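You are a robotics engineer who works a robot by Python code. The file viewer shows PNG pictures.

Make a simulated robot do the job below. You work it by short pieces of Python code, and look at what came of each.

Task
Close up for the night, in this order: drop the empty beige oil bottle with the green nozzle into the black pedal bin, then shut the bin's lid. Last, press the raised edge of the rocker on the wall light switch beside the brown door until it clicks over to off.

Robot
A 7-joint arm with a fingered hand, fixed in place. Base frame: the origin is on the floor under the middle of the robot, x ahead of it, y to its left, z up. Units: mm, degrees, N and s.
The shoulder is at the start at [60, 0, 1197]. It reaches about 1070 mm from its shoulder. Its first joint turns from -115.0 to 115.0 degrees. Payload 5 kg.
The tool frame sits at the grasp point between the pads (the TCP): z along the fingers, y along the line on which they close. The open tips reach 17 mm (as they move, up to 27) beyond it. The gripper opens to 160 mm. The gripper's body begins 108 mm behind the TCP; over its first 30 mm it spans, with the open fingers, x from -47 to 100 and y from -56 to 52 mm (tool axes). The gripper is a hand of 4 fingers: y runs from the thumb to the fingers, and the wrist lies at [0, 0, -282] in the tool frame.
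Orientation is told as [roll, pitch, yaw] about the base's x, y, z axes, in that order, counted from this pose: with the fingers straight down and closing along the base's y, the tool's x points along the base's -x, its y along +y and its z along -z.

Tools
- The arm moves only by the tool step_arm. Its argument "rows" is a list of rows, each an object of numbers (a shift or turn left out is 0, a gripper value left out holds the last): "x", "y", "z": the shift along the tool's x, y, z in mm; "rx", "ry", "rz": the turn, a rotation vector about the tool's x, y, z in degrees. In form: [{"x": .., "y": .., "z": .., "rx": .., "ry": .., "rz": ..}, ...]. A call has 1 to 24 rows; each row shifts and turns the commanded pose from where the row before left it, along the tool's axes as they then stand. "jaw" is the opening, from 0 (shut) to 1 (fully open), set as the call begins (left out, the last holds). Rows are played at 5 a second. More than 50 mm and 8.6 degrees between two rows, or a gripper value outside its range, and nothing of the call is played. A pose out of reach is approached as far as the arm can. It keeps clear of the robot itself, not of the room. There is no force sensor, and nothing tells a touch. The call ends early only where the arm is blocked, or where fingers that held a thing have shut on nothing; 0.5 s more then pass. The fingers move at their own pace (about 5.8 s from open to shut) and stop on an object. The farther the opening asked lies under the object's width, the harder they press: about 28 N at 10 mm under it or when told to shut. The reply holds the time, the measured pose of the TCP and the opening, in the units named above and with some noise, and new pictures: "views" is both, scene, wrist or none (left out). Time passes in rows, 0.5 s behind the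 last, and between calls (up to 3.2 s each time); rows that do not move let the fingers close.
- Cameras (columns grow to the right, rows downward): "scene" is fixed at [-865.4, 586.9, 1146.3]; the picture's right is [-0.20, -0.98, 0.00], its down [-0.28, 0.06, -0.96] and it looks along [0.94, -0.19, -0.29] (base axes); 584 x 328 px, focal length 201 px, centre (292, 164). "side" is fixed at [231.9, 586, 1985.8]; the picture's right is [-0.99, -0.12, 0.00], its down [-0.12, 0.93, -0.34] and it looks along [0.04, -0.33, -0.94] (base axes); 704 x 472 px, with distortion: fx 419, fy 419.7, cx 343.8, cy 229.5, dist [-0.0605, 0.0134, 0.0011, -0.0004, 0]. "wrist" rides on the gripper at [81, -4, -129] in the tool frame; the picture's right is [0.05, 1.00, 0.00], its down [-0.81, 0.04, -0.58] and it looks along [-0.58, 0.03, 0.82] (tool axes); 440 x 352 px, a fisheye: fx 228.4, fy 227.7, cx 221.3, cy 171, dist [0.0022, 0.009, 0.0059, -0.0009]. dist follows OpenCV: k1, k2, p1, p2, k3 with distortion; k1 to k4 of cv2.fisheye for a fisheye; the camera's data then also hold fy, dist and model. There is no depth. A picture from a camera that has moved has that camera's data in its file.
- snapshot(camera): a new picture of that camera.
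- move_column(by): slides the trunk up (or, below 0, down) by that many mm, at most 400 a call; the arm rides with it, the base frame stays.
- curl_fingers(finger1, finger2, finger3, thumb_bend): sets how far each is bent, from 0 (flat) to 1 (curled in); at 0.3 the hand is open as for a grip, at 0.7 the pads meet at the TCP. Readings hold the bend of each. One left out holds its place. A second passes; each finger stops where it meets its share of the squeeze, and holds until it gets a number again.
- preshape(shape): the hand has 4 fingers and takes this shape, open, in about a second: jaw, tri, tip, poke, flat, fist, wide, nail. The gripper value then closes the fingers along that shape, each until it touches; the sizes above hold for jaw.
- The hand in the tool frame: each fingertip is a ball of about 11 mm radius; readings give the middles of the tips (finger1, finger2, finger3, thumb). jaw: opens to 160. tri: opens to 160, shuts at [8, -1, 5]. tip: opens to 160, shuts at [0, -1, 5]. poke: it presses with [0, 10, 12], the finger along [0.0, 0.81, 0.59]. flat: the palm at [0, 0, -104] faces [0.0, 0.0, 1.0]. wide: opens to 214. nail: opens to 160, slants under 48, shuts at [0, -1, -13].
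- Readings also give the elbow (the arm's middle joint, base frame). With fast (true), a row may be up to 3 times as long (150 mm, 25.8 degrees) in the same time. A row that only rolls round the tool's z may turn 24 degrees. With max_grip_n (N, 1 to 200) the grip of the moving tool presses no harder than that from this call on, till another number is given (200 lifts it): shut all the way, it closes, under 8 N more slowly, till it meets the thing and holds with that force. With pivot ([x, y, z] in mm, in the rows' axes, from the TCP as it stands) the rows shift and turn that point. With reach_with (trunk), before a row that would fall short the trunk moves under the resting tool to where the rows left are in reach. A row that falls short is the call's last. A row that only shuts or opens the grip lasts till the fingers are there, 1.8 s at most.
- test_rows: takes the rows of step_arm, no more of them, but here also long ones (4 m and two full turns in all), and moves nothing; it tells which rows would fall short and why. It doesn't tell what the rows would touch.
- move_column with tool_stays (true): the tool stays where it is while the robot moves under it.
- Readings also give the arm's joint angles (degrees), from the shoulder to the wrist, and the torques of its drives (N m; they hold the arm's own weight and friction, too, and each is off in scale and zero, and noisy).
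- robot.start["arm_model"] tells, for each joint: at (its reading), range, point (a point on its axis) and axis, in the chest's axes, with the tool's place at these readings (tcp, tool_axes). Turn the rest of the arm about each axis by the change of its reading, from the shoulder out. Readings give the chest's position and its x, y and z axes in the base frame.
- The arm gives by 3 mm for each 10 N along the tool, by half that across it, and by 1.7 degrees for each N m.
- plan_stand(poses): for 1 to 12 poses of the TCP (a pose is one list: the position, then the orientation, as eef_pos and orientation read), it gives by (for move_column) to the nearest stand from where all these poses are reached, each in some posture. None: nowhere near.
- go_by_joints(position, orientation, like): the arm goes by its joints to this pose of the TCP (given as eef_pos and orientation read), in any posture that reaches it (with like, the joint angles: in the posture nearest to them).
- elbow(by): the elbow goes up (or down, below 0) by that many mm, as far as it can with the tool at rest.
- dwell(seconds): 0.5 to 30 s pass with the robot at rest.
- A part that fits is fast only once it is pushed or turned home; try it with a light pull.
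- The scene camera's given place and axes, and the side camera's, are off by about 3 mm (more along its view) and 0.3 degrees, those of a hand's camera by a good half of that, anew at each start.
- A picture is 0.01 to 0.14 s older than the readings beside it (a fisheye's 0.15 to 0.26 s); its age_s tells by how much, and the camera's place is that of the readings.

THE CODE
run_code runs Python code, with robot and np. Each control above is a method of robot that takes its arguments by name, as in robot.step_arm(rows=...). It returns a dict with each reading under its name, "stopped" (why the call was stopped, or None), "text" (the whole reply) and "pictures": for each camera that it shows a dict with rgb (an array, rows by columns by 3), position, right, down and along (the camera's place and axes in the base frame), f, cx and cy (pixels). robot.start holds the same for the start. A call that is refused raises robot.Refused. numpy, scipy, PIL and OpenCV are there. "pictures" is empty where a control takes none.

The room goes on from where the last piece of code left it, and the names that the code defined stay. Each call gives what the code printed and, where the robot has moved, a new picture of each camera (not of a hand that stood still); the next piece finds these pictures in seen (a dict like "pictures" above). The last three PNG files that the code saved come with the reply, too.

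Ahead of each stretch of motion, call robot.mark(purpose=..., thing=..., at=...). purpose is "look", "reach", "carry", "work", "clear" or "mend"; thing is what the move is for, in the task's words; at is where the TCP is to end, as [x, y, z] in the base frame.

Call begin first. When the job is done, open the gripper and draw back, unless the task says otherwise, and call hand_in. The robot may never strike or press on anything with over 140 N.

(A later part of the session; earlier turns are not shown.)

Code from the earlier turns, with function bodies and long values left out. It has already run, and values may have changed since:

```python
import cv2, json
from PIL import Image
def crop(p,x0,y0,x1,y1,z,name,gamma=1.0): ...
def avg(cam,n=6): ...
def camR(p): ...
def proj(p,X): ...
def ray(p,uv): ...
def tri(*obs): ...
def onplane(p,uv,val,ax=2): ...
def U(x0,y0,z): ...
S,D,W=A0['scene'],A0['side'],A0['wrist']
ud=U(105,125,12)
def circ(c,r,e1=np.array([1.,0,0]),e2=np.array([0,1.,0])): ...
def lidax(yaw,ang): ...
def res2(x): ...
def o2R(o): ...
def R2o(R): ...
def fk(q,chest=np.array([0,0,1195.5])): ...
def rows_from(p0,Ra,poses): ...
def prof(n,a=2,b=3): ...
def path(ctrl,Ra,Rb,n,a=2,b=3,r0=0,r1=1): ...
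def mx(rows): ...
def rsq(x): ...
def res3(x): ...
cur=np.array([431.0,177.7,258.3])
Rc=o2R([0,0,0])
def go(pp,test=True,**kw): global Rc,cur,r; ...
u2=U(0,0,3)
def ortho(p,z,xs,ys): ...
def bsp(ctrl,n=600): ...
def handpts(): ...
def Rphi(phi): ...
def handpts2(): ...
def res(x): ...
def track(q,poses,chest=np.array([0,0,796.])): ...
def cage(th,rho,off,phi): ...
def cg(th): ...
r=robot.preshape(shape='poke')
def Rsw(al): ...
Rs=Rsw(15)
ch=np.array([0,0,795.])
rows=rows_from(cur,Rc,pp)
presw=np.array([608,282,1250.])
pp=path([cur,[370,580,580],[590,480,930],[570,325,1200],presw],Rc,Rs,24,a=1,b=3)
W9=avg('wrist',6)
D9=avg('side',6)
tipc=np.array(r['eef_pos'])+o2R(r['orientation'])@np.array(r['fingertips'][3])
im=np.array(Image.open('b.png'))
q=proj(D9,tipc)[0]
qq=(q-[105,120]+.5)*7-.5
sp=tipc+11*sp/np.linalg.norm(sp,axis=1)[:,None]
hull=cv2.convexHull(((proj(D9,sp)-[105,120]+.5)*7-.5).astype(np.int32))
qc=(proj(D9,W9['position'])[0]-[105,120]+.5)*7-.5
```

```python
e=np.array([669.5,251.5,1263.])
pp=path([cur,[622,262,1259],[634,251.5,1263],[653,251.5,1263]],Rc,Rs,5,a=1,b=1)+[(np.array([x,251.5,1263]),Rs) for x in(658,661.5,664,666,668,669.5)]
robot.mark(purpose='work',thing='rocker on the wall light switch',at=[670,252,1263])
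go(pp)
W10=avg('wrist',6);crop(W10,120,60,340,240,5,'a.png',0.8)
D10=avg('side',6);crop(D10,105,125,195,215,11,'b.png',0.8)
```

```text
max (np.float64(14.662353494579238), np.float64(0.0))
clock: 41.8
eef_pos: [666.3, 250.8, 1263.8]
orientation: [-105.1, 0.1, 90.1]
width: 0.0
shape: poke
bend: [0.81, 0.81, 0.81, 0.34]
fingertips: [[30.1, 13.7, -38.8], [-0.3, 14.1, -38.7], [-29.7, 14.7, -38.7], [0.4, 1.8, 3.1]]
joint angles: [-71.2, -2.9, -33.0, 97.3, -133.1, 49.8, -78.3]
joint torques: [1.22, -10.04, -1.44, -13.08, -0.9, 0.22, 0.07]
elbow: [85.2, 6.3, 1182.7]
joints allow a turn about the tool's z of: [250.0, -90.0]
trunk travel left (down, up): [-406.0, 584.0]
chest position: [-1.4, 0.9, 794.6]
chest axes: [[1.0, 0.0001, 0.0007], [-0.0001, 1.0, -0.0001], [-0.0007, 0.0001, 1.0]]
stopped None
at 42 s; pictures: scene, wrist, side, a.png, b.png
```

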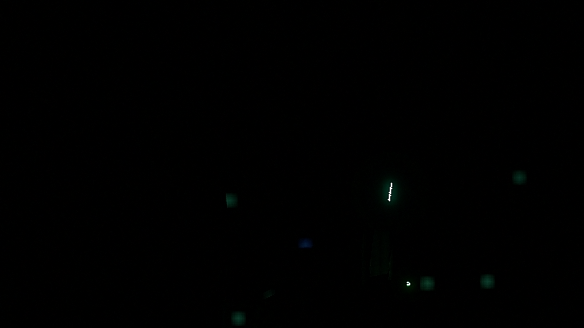

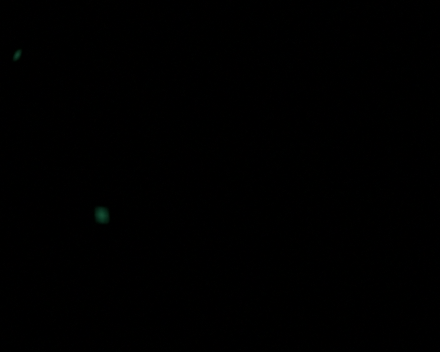

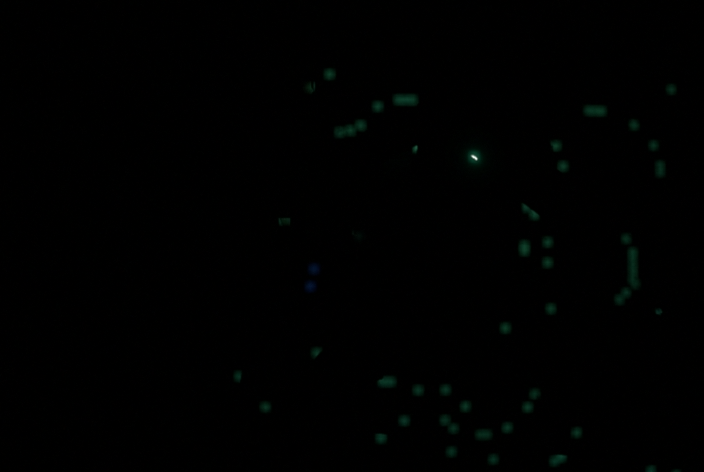

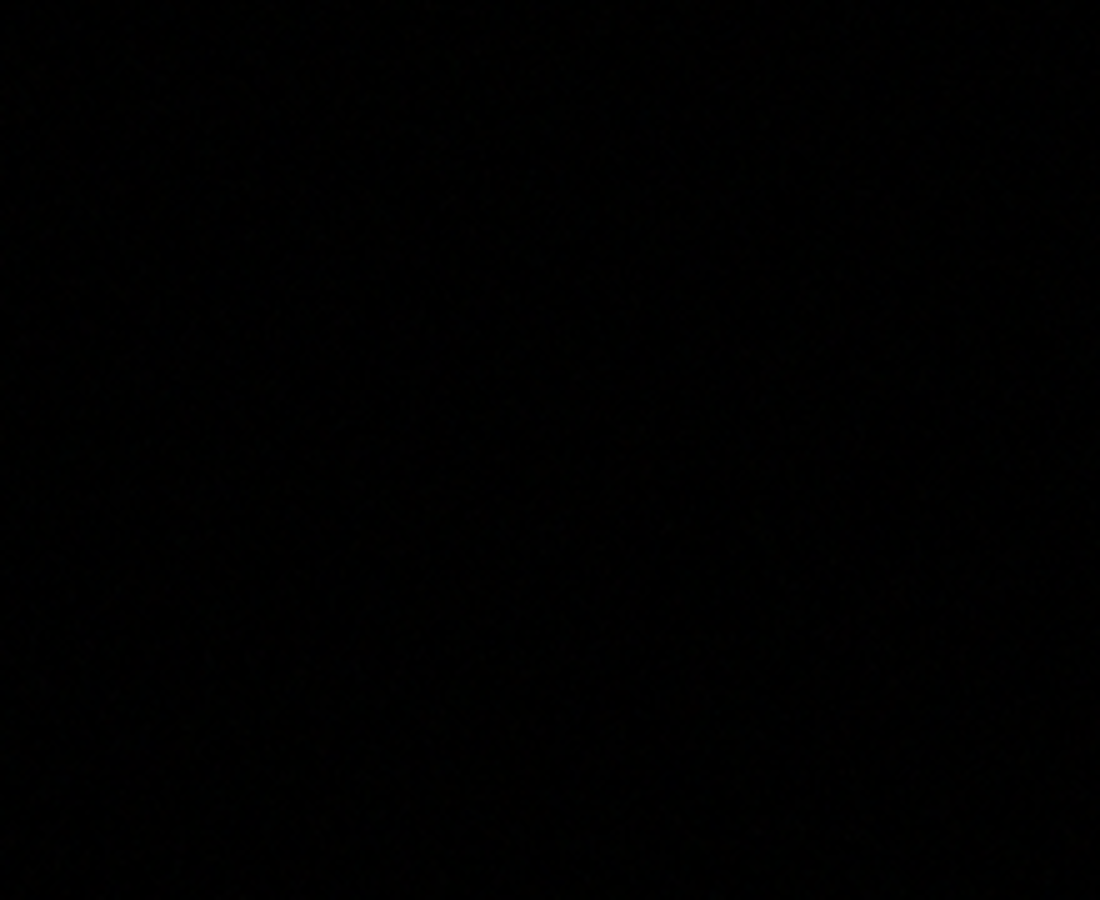

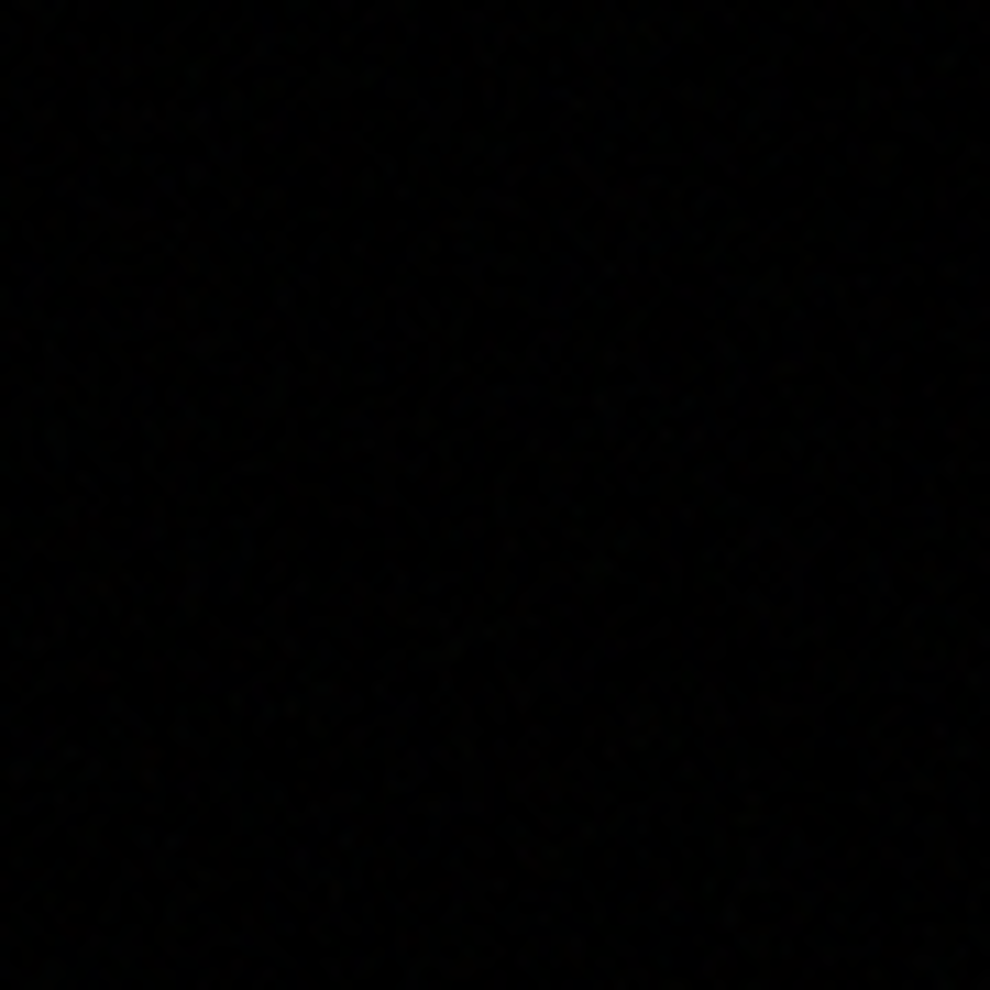

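```python
e=np.array([585,305,1205.])
robot.mark(purpose='clear',thing='rocker on the wall light switch',at=[585,305,1205])
if go(path([cur,[630,251.5,1263],[598,270,1250],e],Rc,Rs,7,a=2,b=2)):
    r=robot.preshape(shape='jaw');print(r['text'])
print({c:round(float(avg(c,2)['rgb'].mean()),2) for c in('scene','side','wrist')})
```

```text
max (np.float64(25.252707914201995), np.float64(0.0))
clock: 43.7
eef_pos: [584.4, 304.8, 1204.0]
orientation: [-105.0, 0.1, 90.1]
width: 0.0
shape: poke
bend: [0.81, 0.81, 0.81, 0.35]
fingertips: [[30.1, 13.7, -38.8], [-0.3, 14.1, -38.7], [-29.7, 14.7, -38.7], [0.1, 0.9, 4.7]]
joint angles: [-73.9, -5.8, -21.9, 109.0, -138.3, 69.7, -83.1]
joint torques: [-0.32, -11.91, 0.29, -13.32, -1.57, 0.2, -0.03]
elbow: [72.2, -4.1, 1183.2]
joints allow a turn about the tool's z of: [260.0, -90.0]
trunk travel left (down, up): [-406.0, 584.0]
chest position: [-0.9, 0.9, 794.6]
chest axes: [[1.0, 0.0, 0.0], [0.0, 1.0, 0.0], [0.0, 0.0, 1.0]]
stopped None
clock: 44.6
eef_pos: [584.8, 304.6, 1204.3]
orientation: [-105.0, 0.1, 90.1]
width: 157.6
shape: jaw
bend: [0.33, 0.33, 0.33, 0.3]
fingertips: [[30.3, 85.0, 7.0], [-0.5, 85.5, 8.2], [-29.9, 83.7, 8.0], [0.6, -87.7, 7.2]]
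joint angles: [-73.9, -5.8, -21.9, 108.9, -138.3, 69.6, -83.1]
joint torques: [-0.57, -11.3, 0.55, -13.65, -1.64, 0.26, 0.09]
elbow: [75.5, -4.6, 1187.7]
trunk travel left (down, up): [-406.0, 584.0]
chest position: [-0.9, 1.0, 794.5]
chest axes: [[1.0, 0.0, 0.0], [0.0, 1.0, -0.0001], [0.0, 0.0001, 1.0]]
{'scene': 0.46, 'side': 0.69, 'wrist': 0.41}
at 45 s; pictures: scene, wrist, side
```

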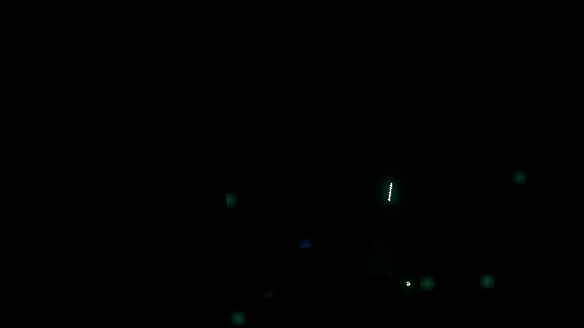

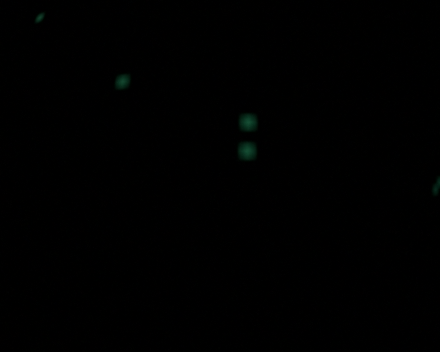

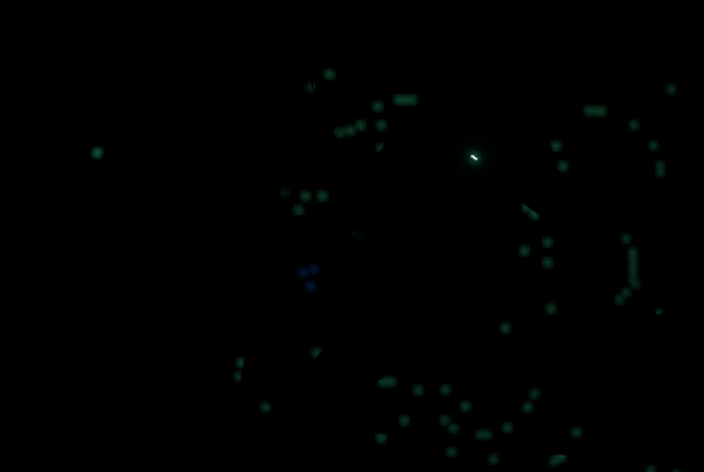

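Request:
hand_in()

```text
Handed in.
```

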